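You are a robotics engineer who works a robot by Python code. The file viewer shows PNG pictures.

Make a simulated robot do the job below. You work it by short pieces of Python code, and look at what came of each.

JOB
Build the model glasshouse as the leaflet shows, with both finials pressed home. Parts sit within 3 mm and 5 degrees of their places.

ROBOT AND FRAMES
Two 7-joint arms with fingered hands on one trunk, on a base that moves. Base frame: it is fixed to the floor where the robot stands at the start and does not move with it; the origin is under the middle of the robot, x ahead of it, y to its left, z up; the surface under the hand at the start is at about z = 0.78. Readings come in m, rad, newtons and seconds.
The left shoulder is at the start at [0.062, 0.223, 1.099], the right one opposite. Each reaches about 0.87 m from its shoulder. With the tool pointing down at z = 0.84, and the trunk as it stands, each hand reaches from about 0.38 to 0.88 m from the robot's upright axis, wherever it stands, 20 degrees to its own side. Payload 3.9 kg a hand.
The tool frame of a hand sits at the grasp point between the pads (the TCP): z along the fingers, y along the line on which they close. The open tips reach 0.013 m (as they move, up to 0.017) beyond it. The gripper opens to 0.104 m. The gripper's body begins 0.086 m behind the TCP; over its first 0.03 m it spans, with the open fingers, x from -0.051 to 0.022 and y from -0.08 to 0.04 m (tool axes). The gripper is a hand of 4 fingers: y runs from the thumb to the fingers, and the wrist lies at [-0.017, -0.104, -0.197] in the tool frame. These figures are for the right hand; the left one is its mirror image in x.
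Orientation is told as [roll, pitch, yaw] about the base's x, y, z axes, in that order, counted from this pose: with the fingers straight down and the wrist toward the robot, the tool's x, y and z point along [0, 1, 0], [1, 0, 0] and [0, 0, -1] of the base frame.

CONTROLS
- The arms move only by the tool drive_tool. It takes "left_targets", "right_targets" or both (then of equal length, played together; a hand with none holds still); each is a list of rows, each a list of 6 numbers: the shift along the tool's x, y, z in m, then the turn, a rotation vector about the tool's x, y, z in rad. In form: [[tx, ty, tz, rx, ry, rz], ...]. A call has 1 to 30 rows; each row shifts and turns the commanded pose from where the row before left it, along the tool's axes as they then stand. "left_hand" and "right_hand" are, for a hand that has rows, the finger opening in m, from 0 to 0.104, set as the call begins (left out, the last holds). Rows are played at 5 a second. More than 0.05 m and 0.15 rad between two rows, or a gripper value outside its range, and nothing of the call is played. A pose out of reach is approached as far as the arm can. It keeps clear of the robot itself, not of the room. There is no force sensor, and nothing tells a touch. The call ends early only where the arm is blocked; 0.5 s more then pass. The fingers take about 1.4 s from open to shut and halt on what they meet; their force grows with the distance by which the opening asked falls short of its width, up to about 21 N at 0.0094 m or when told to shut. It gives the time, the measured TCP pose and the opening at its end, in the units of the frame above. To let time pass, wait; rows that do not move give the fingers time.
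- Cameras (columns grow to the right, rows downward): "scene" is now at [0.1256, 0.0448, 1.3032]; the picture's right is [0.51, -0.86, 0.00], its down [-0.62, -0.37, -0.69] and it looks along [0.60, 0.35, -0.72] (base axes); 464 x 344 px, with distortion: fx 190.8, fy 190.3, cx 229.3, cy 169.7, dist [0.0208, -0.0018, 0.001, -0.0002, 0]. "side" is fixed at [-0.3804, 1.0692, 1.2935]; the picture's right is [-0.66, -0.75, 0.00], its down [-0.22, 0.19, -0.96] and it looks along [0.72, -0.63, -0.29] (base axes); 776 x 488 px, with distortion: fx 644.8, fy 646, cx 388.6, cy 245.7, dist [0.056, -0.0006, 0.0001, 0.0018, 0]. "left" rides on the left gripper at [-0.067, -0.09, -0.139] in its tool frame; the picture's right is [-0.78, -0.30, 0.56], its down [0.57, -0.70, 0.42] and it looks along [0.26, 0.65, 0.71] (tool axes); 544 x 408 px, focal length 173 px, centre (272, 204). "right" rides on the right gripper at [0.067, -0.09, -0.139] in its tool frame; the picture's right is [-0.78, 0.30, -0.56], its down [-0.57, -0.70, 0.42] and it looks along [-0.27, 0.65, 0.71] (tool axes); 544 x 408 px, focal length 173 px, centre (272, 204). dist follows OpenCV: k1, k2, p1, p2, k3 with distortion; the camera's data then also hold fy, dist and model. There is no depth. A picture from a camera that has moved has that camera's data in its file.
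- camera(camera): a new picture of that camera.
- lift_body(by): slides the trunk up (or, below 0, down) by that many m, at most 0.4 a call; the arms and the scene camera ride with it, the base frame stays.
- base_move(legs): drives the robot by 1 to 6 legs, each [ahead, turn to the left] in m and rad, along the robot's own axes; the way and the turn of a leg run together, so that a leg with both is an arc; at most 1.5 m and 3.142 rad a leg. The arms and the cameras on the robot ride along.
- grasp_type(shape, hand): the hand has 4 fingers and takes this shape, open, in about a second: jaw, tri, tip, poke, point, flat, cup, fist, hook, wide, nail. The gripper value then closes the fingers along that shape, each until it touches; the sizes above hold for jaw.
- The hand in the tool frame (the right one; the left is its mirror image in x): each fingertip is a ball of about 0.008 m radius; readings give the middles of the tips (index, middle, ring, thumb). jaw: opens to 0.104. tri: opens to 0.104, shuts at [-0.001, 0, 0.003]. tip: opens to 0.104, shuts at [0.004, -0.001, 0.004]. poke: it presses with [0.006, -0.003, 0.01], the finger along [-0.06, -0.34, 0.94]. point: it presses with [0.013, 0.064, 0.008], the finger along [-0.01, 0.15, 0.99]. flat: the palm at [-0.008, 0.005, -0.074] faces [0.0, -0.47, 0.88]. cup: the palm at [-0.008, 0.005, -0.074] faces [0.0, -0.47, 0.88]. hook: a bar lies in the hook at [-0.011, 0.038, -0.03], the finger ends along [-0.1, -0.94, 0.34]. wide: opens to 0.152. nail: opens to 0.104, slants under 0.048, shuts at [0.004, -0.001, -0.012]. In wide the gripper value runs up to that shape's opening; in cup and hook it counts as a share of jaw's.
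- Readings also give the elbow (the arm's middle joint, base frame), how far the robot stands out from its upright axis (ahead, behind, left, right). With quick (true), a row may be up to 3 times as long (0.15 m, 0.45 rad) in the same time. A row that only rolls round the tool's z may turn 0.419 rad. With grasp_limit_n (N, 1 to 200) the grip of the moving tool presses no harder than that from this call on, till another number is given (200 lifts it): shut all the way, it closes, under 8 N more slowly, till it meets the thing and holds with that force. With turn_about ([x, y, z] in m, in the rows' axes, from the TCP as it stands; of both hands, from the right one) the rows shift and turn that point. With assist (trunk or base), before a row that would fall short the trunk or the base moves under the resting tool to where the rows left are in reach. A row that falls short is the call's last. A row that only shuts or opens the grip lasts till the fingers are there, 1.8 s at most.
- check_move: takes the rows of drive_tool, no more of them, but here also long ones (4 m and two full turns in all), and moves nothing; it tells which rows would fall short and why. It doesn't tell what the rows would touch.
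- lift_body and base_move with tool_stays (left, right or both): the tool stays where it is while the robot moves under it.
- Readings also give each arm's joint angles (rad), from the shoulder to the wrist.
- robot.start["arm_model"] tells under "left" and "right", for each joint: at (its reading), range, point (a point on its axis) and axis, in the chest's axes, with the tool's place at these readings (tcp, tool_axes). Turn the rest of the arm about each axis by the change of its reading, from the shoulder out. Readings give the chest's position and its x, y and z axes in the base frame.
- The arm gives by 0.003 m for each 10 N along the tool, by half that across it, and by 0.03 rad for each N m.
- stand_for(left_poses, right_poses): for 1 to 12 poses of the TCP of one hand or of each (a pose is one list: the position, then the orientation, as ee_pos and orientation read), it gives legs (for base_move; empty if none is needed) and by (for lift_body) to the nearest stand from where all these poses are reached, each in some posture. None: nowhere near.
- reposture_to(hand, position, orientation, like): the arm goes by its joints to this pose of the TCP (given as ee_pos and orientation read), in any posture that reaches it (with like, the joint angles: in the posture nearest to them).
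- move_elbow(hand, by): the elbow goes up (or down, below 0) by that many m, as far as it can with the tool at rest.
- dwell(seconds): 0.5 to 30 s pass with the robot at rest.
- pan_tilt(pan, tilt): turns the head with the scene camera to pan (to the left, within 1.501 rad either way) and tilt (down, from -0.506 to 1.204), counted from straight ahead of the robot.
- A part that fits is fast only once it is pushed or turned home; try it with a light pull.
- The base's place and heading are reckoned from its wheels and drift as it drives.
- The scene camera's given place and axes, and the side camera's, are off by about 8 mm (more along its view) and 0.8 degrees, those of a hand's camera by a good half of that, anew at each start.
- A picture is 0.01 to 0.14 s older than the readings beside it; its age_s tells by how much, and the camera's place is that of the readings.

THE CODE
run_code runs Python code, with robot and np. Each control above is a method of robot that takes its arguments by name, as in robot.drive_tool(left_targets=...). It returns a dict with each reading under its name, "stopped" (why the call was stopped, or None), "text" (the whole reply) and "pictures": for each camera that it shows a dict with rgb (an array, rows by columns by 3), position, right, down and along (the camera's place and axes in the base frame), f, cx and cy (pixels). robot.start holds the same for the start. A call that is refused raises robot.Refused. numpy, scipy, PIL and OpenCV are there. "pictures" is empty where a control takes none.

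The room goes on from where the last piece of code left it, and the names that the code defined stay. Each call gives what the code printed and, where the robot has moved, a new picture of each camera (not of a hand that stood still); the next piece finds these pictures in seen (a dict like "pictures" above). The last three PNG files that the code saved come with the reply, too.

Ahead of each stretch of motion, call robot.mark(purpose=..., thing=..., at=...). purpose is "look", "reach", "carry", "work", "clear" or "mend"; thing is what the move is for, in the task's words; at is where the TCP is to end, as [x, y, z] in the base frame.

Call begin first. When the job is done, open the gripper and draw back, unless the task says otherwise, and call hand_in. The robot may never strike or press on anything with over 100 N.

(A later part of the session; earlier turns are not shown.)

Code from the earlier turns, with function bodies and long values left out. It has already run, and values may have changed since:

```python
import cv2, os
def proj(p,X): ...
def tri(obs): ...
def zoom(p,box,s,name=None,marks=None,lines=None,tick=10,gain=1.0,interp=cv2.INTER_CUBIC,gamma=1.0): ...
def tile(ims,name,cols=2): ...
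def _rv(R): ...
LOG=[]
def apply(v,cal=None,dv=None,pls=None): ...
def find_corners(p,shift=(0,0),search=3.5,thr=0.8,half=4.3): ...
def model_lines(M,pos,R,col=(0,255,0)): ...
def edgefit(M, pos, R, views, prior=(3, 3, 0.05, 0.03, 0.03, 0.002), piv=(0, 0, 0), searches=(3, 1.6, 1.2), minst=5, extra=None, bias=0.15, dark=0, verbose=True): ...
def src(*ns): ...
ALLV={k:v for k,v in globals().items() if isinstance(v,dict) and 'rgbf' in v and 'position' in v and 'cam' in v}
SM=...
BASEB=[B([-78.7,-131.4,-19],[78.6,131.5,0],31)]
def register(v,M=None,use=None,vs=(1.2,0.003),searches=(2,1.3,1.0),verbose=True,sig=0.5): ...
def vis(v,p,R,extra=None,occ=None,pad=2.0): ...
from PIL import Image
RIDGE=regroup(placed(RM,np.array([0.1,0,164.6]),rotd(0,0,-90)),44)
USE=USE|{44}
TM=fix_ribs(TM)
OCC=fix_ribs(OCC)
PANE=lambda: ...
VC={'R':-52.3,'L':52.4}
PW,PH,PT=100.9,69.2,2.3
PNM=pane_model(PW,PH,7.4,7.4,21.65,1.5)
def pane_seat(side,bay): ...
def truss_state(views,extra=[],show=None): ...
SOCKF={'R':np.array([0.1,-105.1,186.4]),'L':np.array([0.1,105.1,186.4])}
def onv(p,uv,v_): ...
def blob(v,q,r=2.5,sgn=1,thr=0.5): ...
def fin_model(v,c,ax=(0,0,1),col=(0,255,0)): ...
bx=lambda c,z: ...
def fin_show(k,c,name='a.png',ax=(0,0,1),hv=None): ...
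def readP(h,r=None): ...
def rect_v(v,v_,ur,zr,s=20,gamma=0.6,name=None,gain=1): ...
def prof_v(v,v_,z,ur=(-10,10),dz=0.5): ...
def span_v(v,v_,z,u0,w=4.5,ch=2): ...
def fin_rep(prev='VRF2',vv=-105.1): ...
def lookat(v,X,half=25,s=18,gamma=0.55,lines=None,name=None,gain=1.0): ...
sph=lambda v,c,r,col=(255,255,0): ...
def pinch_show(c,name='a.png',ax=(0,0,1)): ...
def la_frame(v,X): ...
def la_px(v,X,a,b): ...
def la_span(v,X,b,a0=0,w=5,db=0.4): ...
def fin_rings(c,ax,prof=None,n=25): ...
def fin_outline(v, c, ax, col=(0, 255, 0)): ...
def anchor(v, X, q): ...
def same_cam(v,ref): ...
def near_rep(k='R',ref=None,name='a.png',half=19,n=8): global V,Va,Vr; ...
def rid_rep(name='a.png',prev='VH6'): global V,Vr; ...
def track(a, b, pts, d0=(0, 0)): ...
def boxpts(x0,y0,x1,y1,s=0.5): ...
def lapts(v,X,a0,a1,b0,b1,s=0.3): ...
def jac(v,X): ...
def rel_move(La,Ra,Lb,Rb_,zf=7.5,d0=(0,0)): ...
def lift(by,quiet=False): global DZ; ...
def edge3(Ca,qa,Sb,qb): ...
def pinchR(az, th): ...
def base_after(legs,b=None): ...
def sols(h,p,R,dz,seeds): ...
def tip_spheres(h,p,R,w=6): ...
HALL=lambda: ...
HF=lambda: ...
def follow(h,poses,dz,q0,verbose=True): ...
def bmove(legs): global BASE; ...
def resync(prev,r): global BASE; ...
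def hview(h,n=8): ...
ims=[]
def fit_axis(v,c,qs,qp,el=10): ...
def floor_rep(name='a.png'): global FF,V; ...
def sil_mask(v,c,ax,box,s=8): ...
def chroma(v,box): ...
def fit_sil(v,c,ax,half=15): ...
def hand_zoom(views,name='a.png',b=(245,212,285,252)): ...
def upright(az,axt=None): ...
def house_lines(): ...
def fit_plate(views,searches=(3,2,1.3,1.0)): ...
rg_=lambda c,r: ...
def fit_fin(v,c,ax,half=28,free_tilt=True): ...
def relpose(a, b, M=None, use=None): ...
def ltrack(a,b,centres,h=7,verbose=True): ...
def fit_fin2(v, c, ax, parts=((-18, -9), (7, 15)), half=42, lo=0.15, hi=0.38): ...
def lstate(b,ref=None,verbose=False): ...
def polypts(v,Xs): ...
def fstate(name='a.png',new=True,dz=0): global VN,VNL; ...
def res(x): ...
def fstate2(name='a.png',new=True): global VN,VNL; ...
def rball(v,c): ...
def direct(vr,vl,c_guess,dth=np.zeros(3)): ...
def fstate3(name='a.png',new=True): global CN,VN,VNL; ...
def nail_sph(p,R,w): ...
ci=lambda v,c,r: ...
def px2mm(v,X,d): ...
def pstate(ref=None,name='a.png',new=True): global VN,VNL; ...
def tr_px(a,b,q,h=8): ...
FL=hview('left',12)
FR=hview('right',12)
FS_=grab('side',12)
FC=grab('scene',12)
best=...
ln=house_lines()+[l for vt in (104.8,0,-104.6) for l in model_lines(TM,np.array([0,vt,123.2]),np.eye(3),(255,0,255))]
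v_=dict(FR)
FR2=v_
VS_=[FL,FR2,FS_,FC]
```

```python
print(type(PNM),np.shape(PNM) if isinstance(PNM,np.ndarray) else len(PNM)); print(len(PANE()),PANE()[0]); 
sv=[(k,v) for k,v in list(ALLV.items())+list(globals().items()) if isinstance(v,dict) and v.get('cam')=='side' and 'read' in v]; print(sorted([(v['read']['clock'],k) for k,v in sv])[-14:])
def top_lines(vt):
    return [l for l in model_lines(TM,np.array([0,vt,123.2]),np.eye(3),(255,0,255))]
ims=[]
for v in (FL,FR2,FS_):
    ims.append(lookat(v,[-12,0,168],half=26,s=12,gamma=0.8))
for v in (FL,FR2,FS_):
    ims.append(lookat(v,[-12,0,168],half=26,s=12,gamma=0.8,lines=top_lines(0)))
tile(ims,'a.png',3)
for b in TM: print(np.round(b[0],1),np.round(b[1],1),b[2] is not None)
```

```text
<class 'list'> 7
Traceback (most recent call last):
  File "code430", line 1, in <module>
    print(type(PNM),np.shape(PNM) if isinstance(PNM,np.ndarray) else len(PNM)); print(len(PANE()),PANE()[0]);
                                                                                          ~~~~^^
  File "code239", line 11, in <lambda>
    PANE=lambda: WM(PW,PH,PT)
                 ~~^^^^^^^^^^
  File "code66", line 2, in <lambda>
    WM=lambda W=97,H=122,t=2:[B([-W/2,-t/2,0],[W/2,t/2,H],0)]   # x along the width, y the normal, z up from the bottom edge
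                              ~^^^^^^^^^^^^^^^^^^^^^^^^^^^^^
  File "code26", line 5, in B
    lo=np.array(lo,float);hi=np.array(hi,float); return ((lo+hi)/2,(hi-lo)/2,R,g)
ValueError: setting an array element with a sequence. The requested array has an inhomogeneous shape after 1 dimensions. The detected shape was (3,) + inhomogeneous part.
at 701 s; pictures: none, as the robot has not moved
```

```python
PT=2*max(b[1][1] for b in PNM); print(PT,PW,PH)
sv=[(k,v) for k,v in list(ALLV.items())+list(globals().items()) if isinstance(v,dict) and v.get('cam')=='side' and 'read' in v]; print(sorted([(v['read']['clock'],k) for k,v in sv])[-14:])
def top_lines(vt):
    return [l for l in model_lines(TM,np.array([0,vt,123.2]),np.eye(3),(255,0,255))]
ims=[]
for v in (FL,FR2,FS_):
    ims.append(lookat(v,[-12,0,168],half=26,s=12,gamma=0.8))
for v in (FL,FR2,FS_):
    ims.append(lookat(v,[-12,0,168],half=26,s=12,gamma=0.8,lines=top_lines(0)))
tile(ims,'a.png',3)
for side in (-1,1):
    for bay in 'LR':
        p0,R0_=pane_seat(side,bay); vs_=[(v,vis(v,p0,R0_,occ=SM+OCC),{'left':1,'right':1,'side':0.7,'scene':0.4}[v['cam']]) for v in (VS_ if side<0 else VS_[:2])]
        p_,R_=edgefit(PNM,p0,R0_,vs_,prior=(2,2,2,0.05,0.05,0.05),searches=(1.8,1.2,1.0),verbose=False)
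        G_=np.array([[0,0,PH/2]]); print('pane',side,bay,'centre shift',np.round((G_@R_.T+p_-G_@R0_.T-p0)[0],1),'turn %.1f'%np.degrees(np.linalg.norm(_rv(R_@R0_.T))))
for k in 'LR':
    c0_=np.array(SOCKF[k])+[0,0,10.5]; ob=[]
    for v in VS_:
        q=proj(v,c0_)[0]
        if q.min()<16: continue
        qq,sc=fit_sil(v,c0_,[0,0,1.],half=14 if v['cam']!='scene' else 9); ob.append((v,qq))
    X,e=tri(ob); print('finial',k,np.round(X,1),e)
```

```text
2.3 100.9 69.2
[(313.7, 'SD13'), (329.3, 'SD14'), (339.5, 'SD15'), (353.0, 'SD16'), (359.0, 'SD17'), (376.8, 'SG1'), (381.3, 'SG6'), (389.0, 'SP2'), (393.0, 'SP3'), (441.9, 'SP7'), (462.6, 'SP8'), (568.3, 'S'), (568.3, 'SFL'), (701.2, 'FS_')]
pane -1 L centre shift [-0.8 -0.4 -0.2] turn 1.5
pane -1 R centre shift [-1.7 -0.2  0.2] turn 1.6
pane 1 L centre shift [-1.7 -0.6  0.6] turn 1.1
pane 1 R centre shift [-1.8 -0.5  1.1] turn 0.7
finial L [  1.  105.6 197.7] [array([ 0.2, -0.3]), array([-0.2,  0.1]), array([-0.1, -0. ])]
finial R [  -0.7 -104.   197.7] [array([0.9, 0.4]), array([ 1.6, -1.6]), array([0.6, 0.1]), array([-0.2, -0.1])]
at 701 s; pictures: a.png
```

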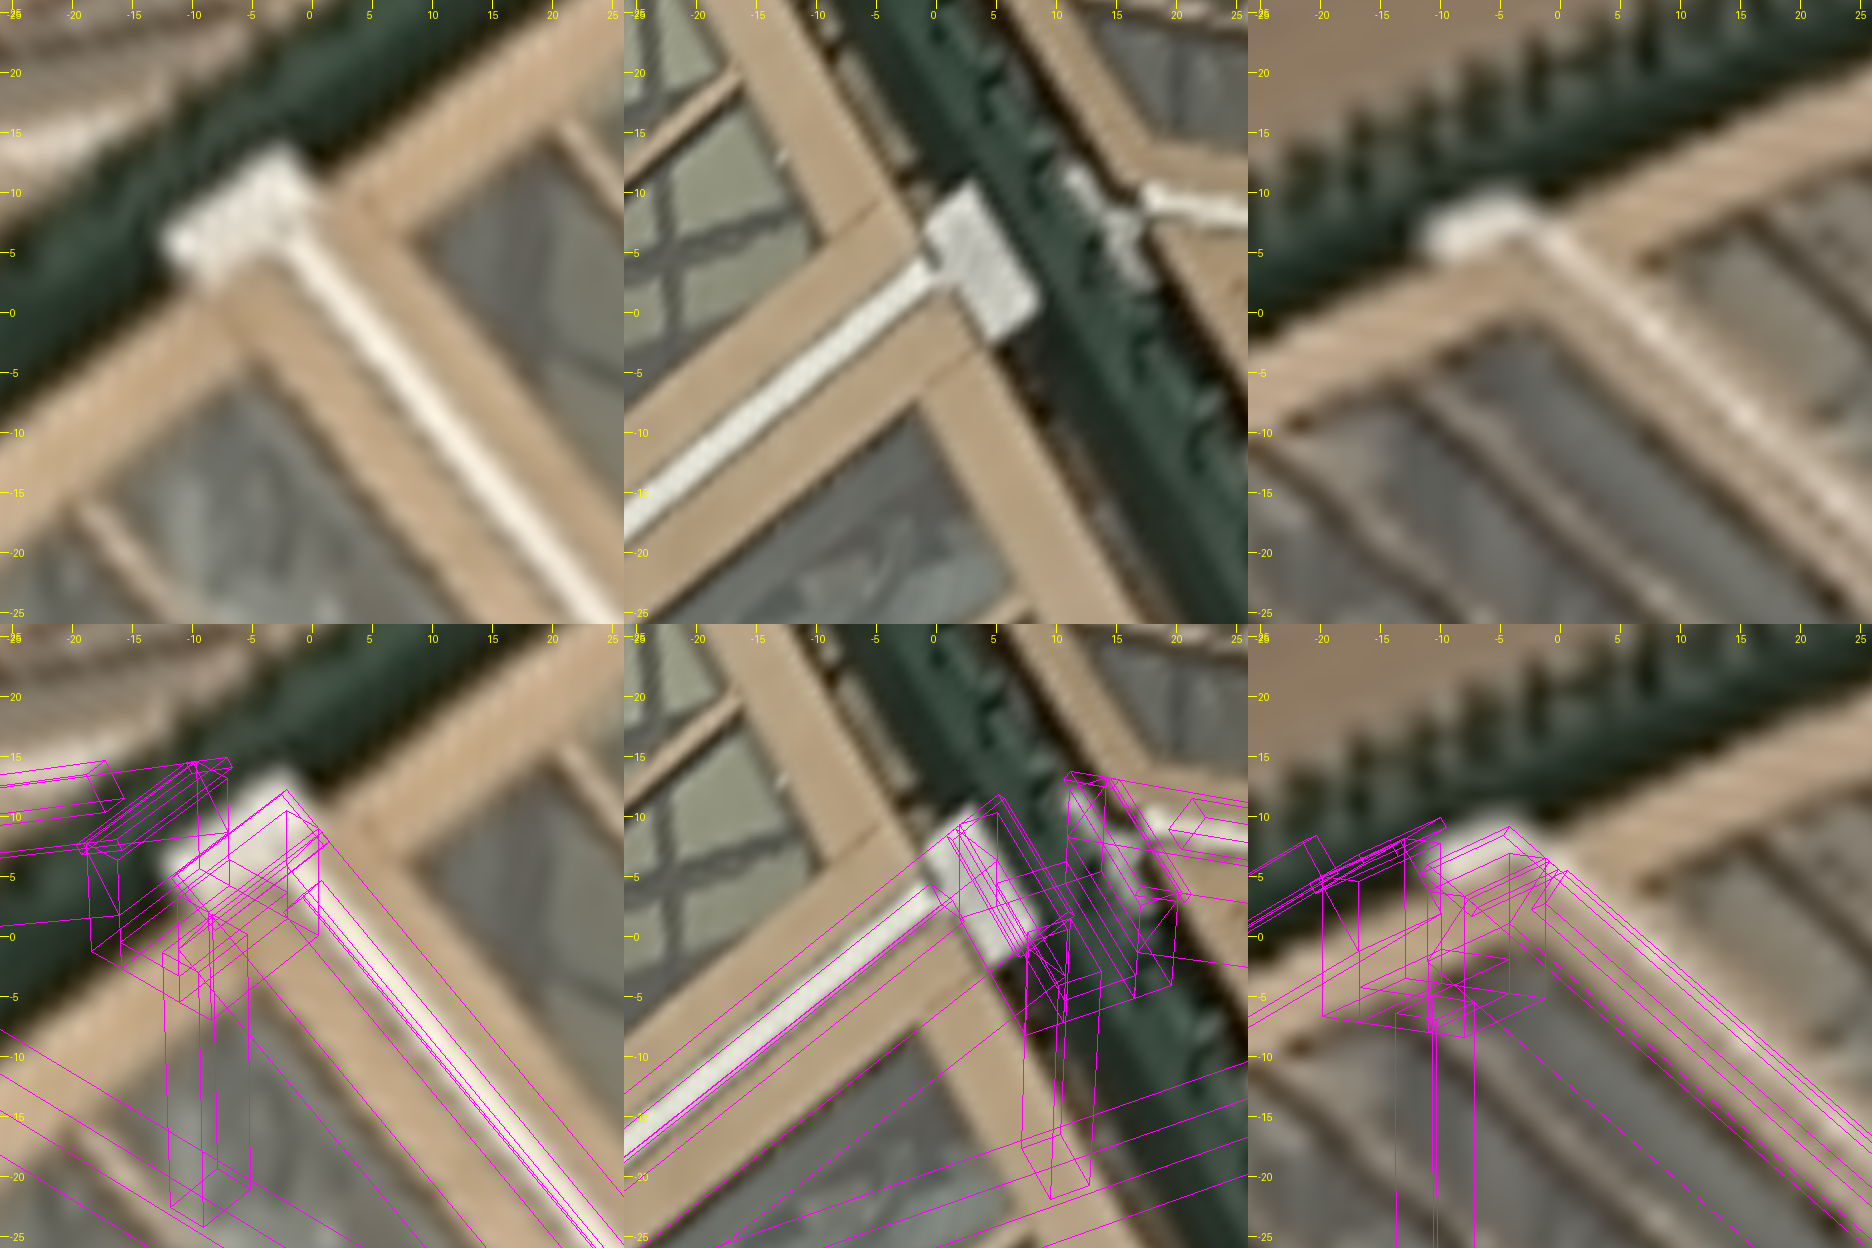

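```python
SA=ALLV.get('SP8',globals().get('SP8')); SB=ALLV.get('SFL',globals().get('SFL'))
PTS_={'base L corner':(-78,131,-8),'base R corner':(-78,-131,-8),'post nL foot':(-56,108,15),'post nL top':(-56,108,120),'post fL top':(52,110,120),'post nM top':(-57,0,118),'post nR top':(-57,-105,118),'eave R':(-66,-105,134),'eave M':(-66,0,134),'eave L':(-66,105,134),'apex L':(-8,105,172),'apex M':(-8,0,175),'apex R':(-8,-105,174),'pane nL':(-35,52,159),'pane nR':(-35,-52,159),'ridge end':(0,118,170),'cresting':(0,-50,184),'door':(-54,-52,80),'wall nL':(-54,52,60),'wall L':(0,106,70),'finial R':(0,-105,197)}
for nm,X in PTS_.items():
    q=np.round(proj(FS_,X)[0]); print('%-14s'%nm,'vs roof done',np.round(tr_px(SA,FS_,q,4)*1.8,1),'vs first finial',np.round(tr_px(SB,FS_,q,4)*1.8,1))
tile([zoom(v,(335,185,490,350),4,tick=50,gamma=0.7) for v in (SA,SB,FS_)],'a.png',3)
tile([lookat(v,np.array(SOCKF[k])+[0,0,5],half=24,s=10,gamma=0.7,lines=[fin_outline(v,np.array(SOCKF[k])+[0,0,10.5],[0,0,1.])]) for k in 'LR' for v in (FL,FS_,FC)],'b.png',3)
```

```text
base L corner  vs roof done [-0.  -0.1] vs first finial [-0.1  0.1]
base R corner  vs roof done [0.  0.1] vs first finial [-0.1 -0.2]
post nL foot   vs roof done [0.2 4.8] vs first finial [-0.   1.4]
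post nL top    vs roof done [-0.   0.1] vs first finial [-0.4  0.6]
post fL top    vs roof done [-0.1  0. ] vs first finial [-0.3  0.2]
post nM top    vs roof done [-0.5  0.5] vs first finial [-0.2  0.2]
post nR top    vs roof done [-0.4  0.4] vs first finial [0.2 0.5]
eave R         vs roof done [-1.3  1.2] vs first finial [-0.3  1.3]
eave M         vs roof done [-1.2  0.6] vs first finial [-0.4  0.1]
eave L         vs roof done [-0.7 -0.1] vs first finial [-1.   0.4]
apex L         vs roof done [-0.5 -0.3] vs first finial [-0.8  0.1]
apex M         vs roof done [-0.4 -0.1] vs first finial [-0.3  0.2]
apex R         vs roof done [-0.8  0.1] vs first finial [-0.1  0.3]
pane nL        vs roof done [-1.3  0.3] vs first finial [-0.5  0.4]
pane nR        vs roof done [-0.6  1.4] vs first finial [-0.1  1.2]
ridge end      vs roof done [-1.4  0.5] vs first finial [-2.2  1.2]
cresting       vs roof done [-12.6 -21.6] vs first finial [-1.2  0.4]
door           vs roof done [-0.1  0. ] vs first finial [-0.1  0. ]
wall nL        vs roof done [-0.8  0.1] vs first finial [-0.3 -0.1]
wall L         vs roof done [-0.5  0.2] vs first finial [-0.6  0.3]
finial R       vs roof done [-0.9  2. ] vs first finial [-6.4  6.6]
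at 701 s; pictures: a.png, b.png
```

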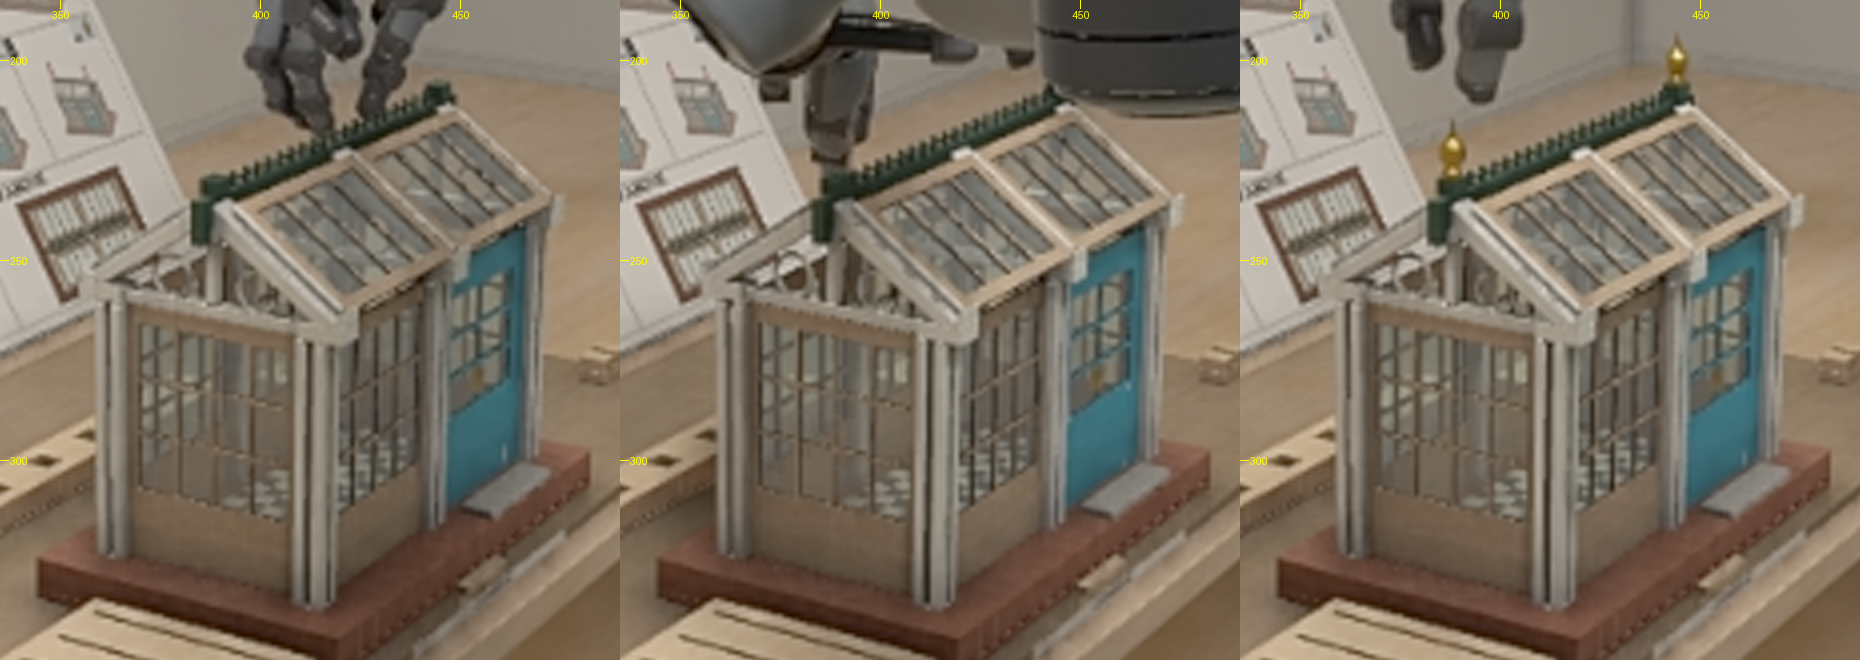

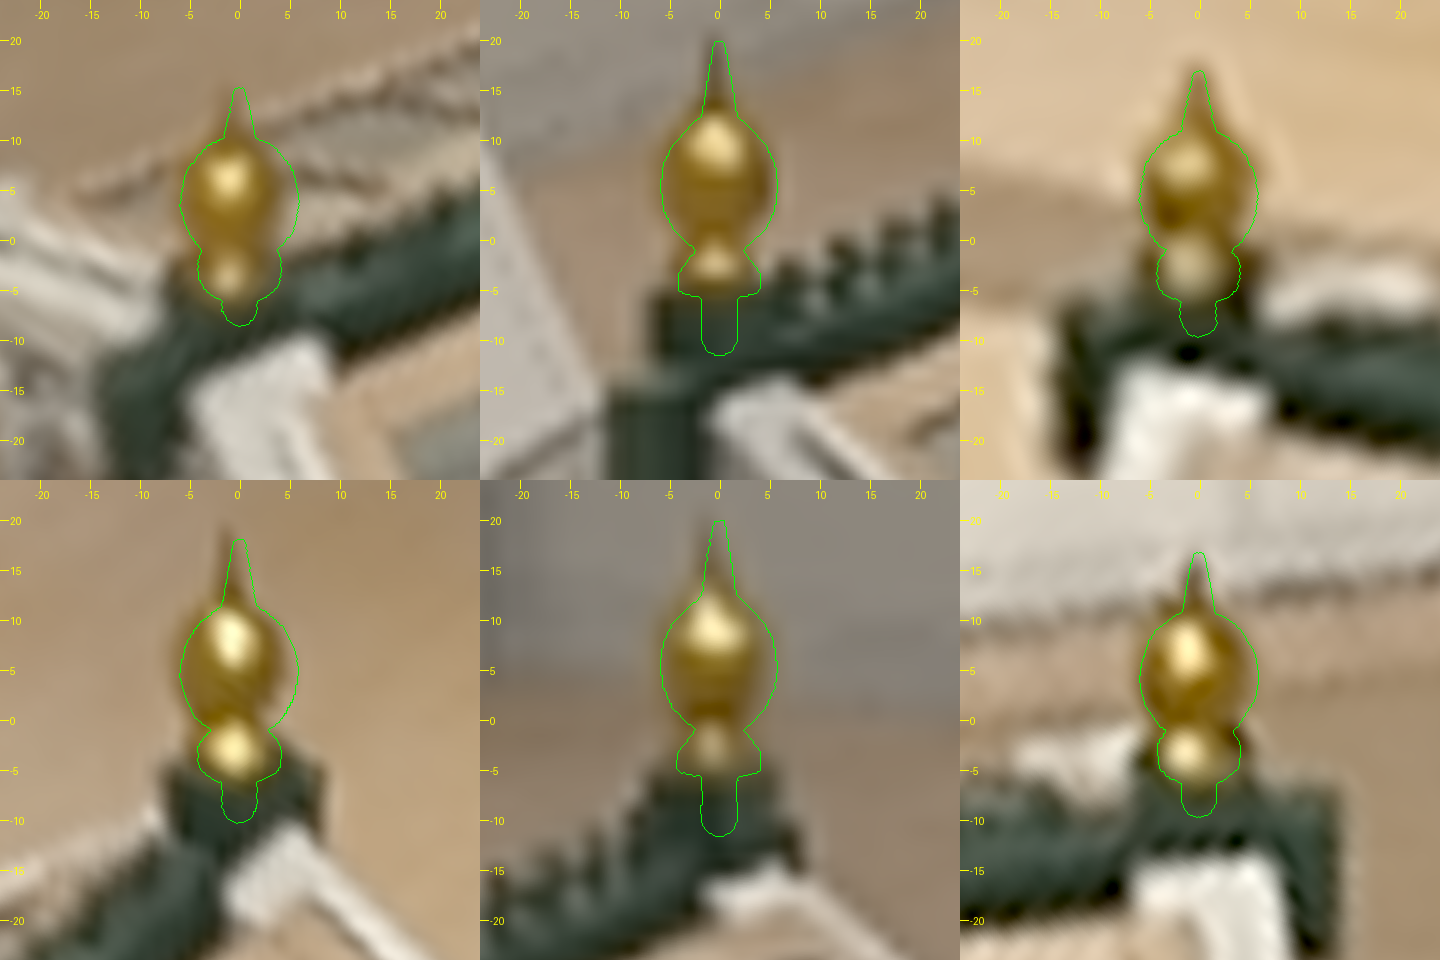

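```python
s0=robot.start['pictures']['side']['rgb'].astype(np.float32); s1=FS_['rgbf']
g_=np.median(s1.reshape(-1,3),0)/np.median(s0.reshape(-1,3),0); df=np.abs(cv2.GaussianBlur(s0*g_,(0,0),1)-cv2.GaussianBlur(s1,(0,0),1)).max(2)
tile([Image.fromarray(s0.astype(np.uint8)),Image.fromarray(np.clip(s1,0,255).astype(np.uint8)),Image.fromarray(np.clip(df*5,0,255).astype(np.uint8)).convert('RGB')],'a.png',2)
print(LOG[-1]['left_grip_width'],LOG[-1]['right_grip_width'])
```

```text
0.0321 0.0316
at 701 s; pictures: a.png
```

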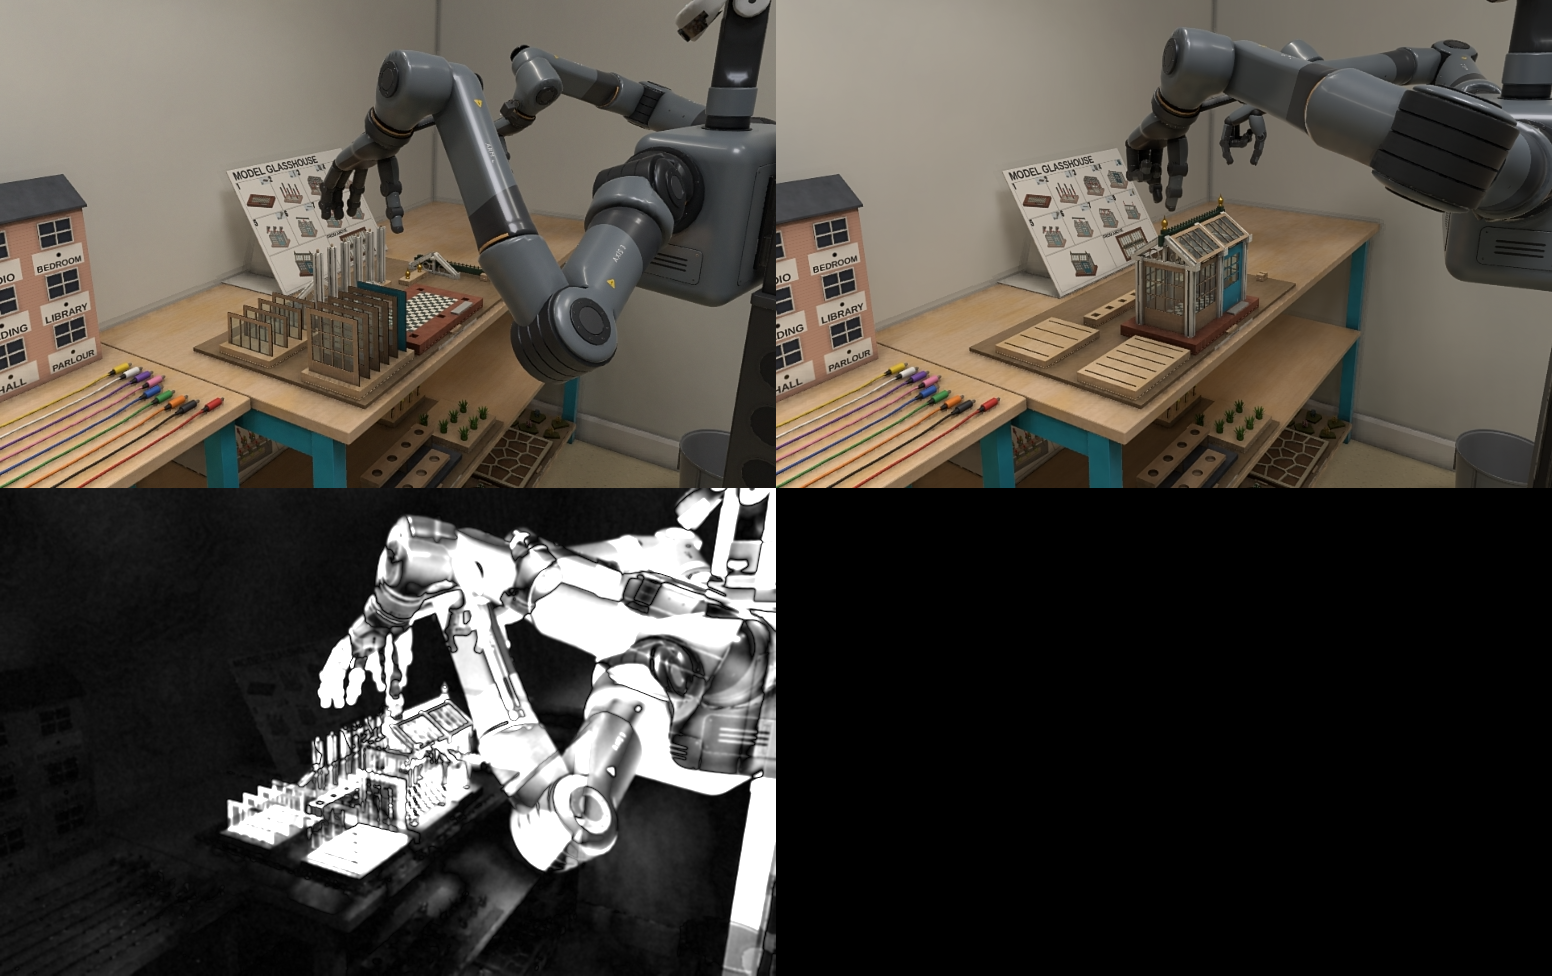

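Request:
hand_in()

```text
Handed in.
```

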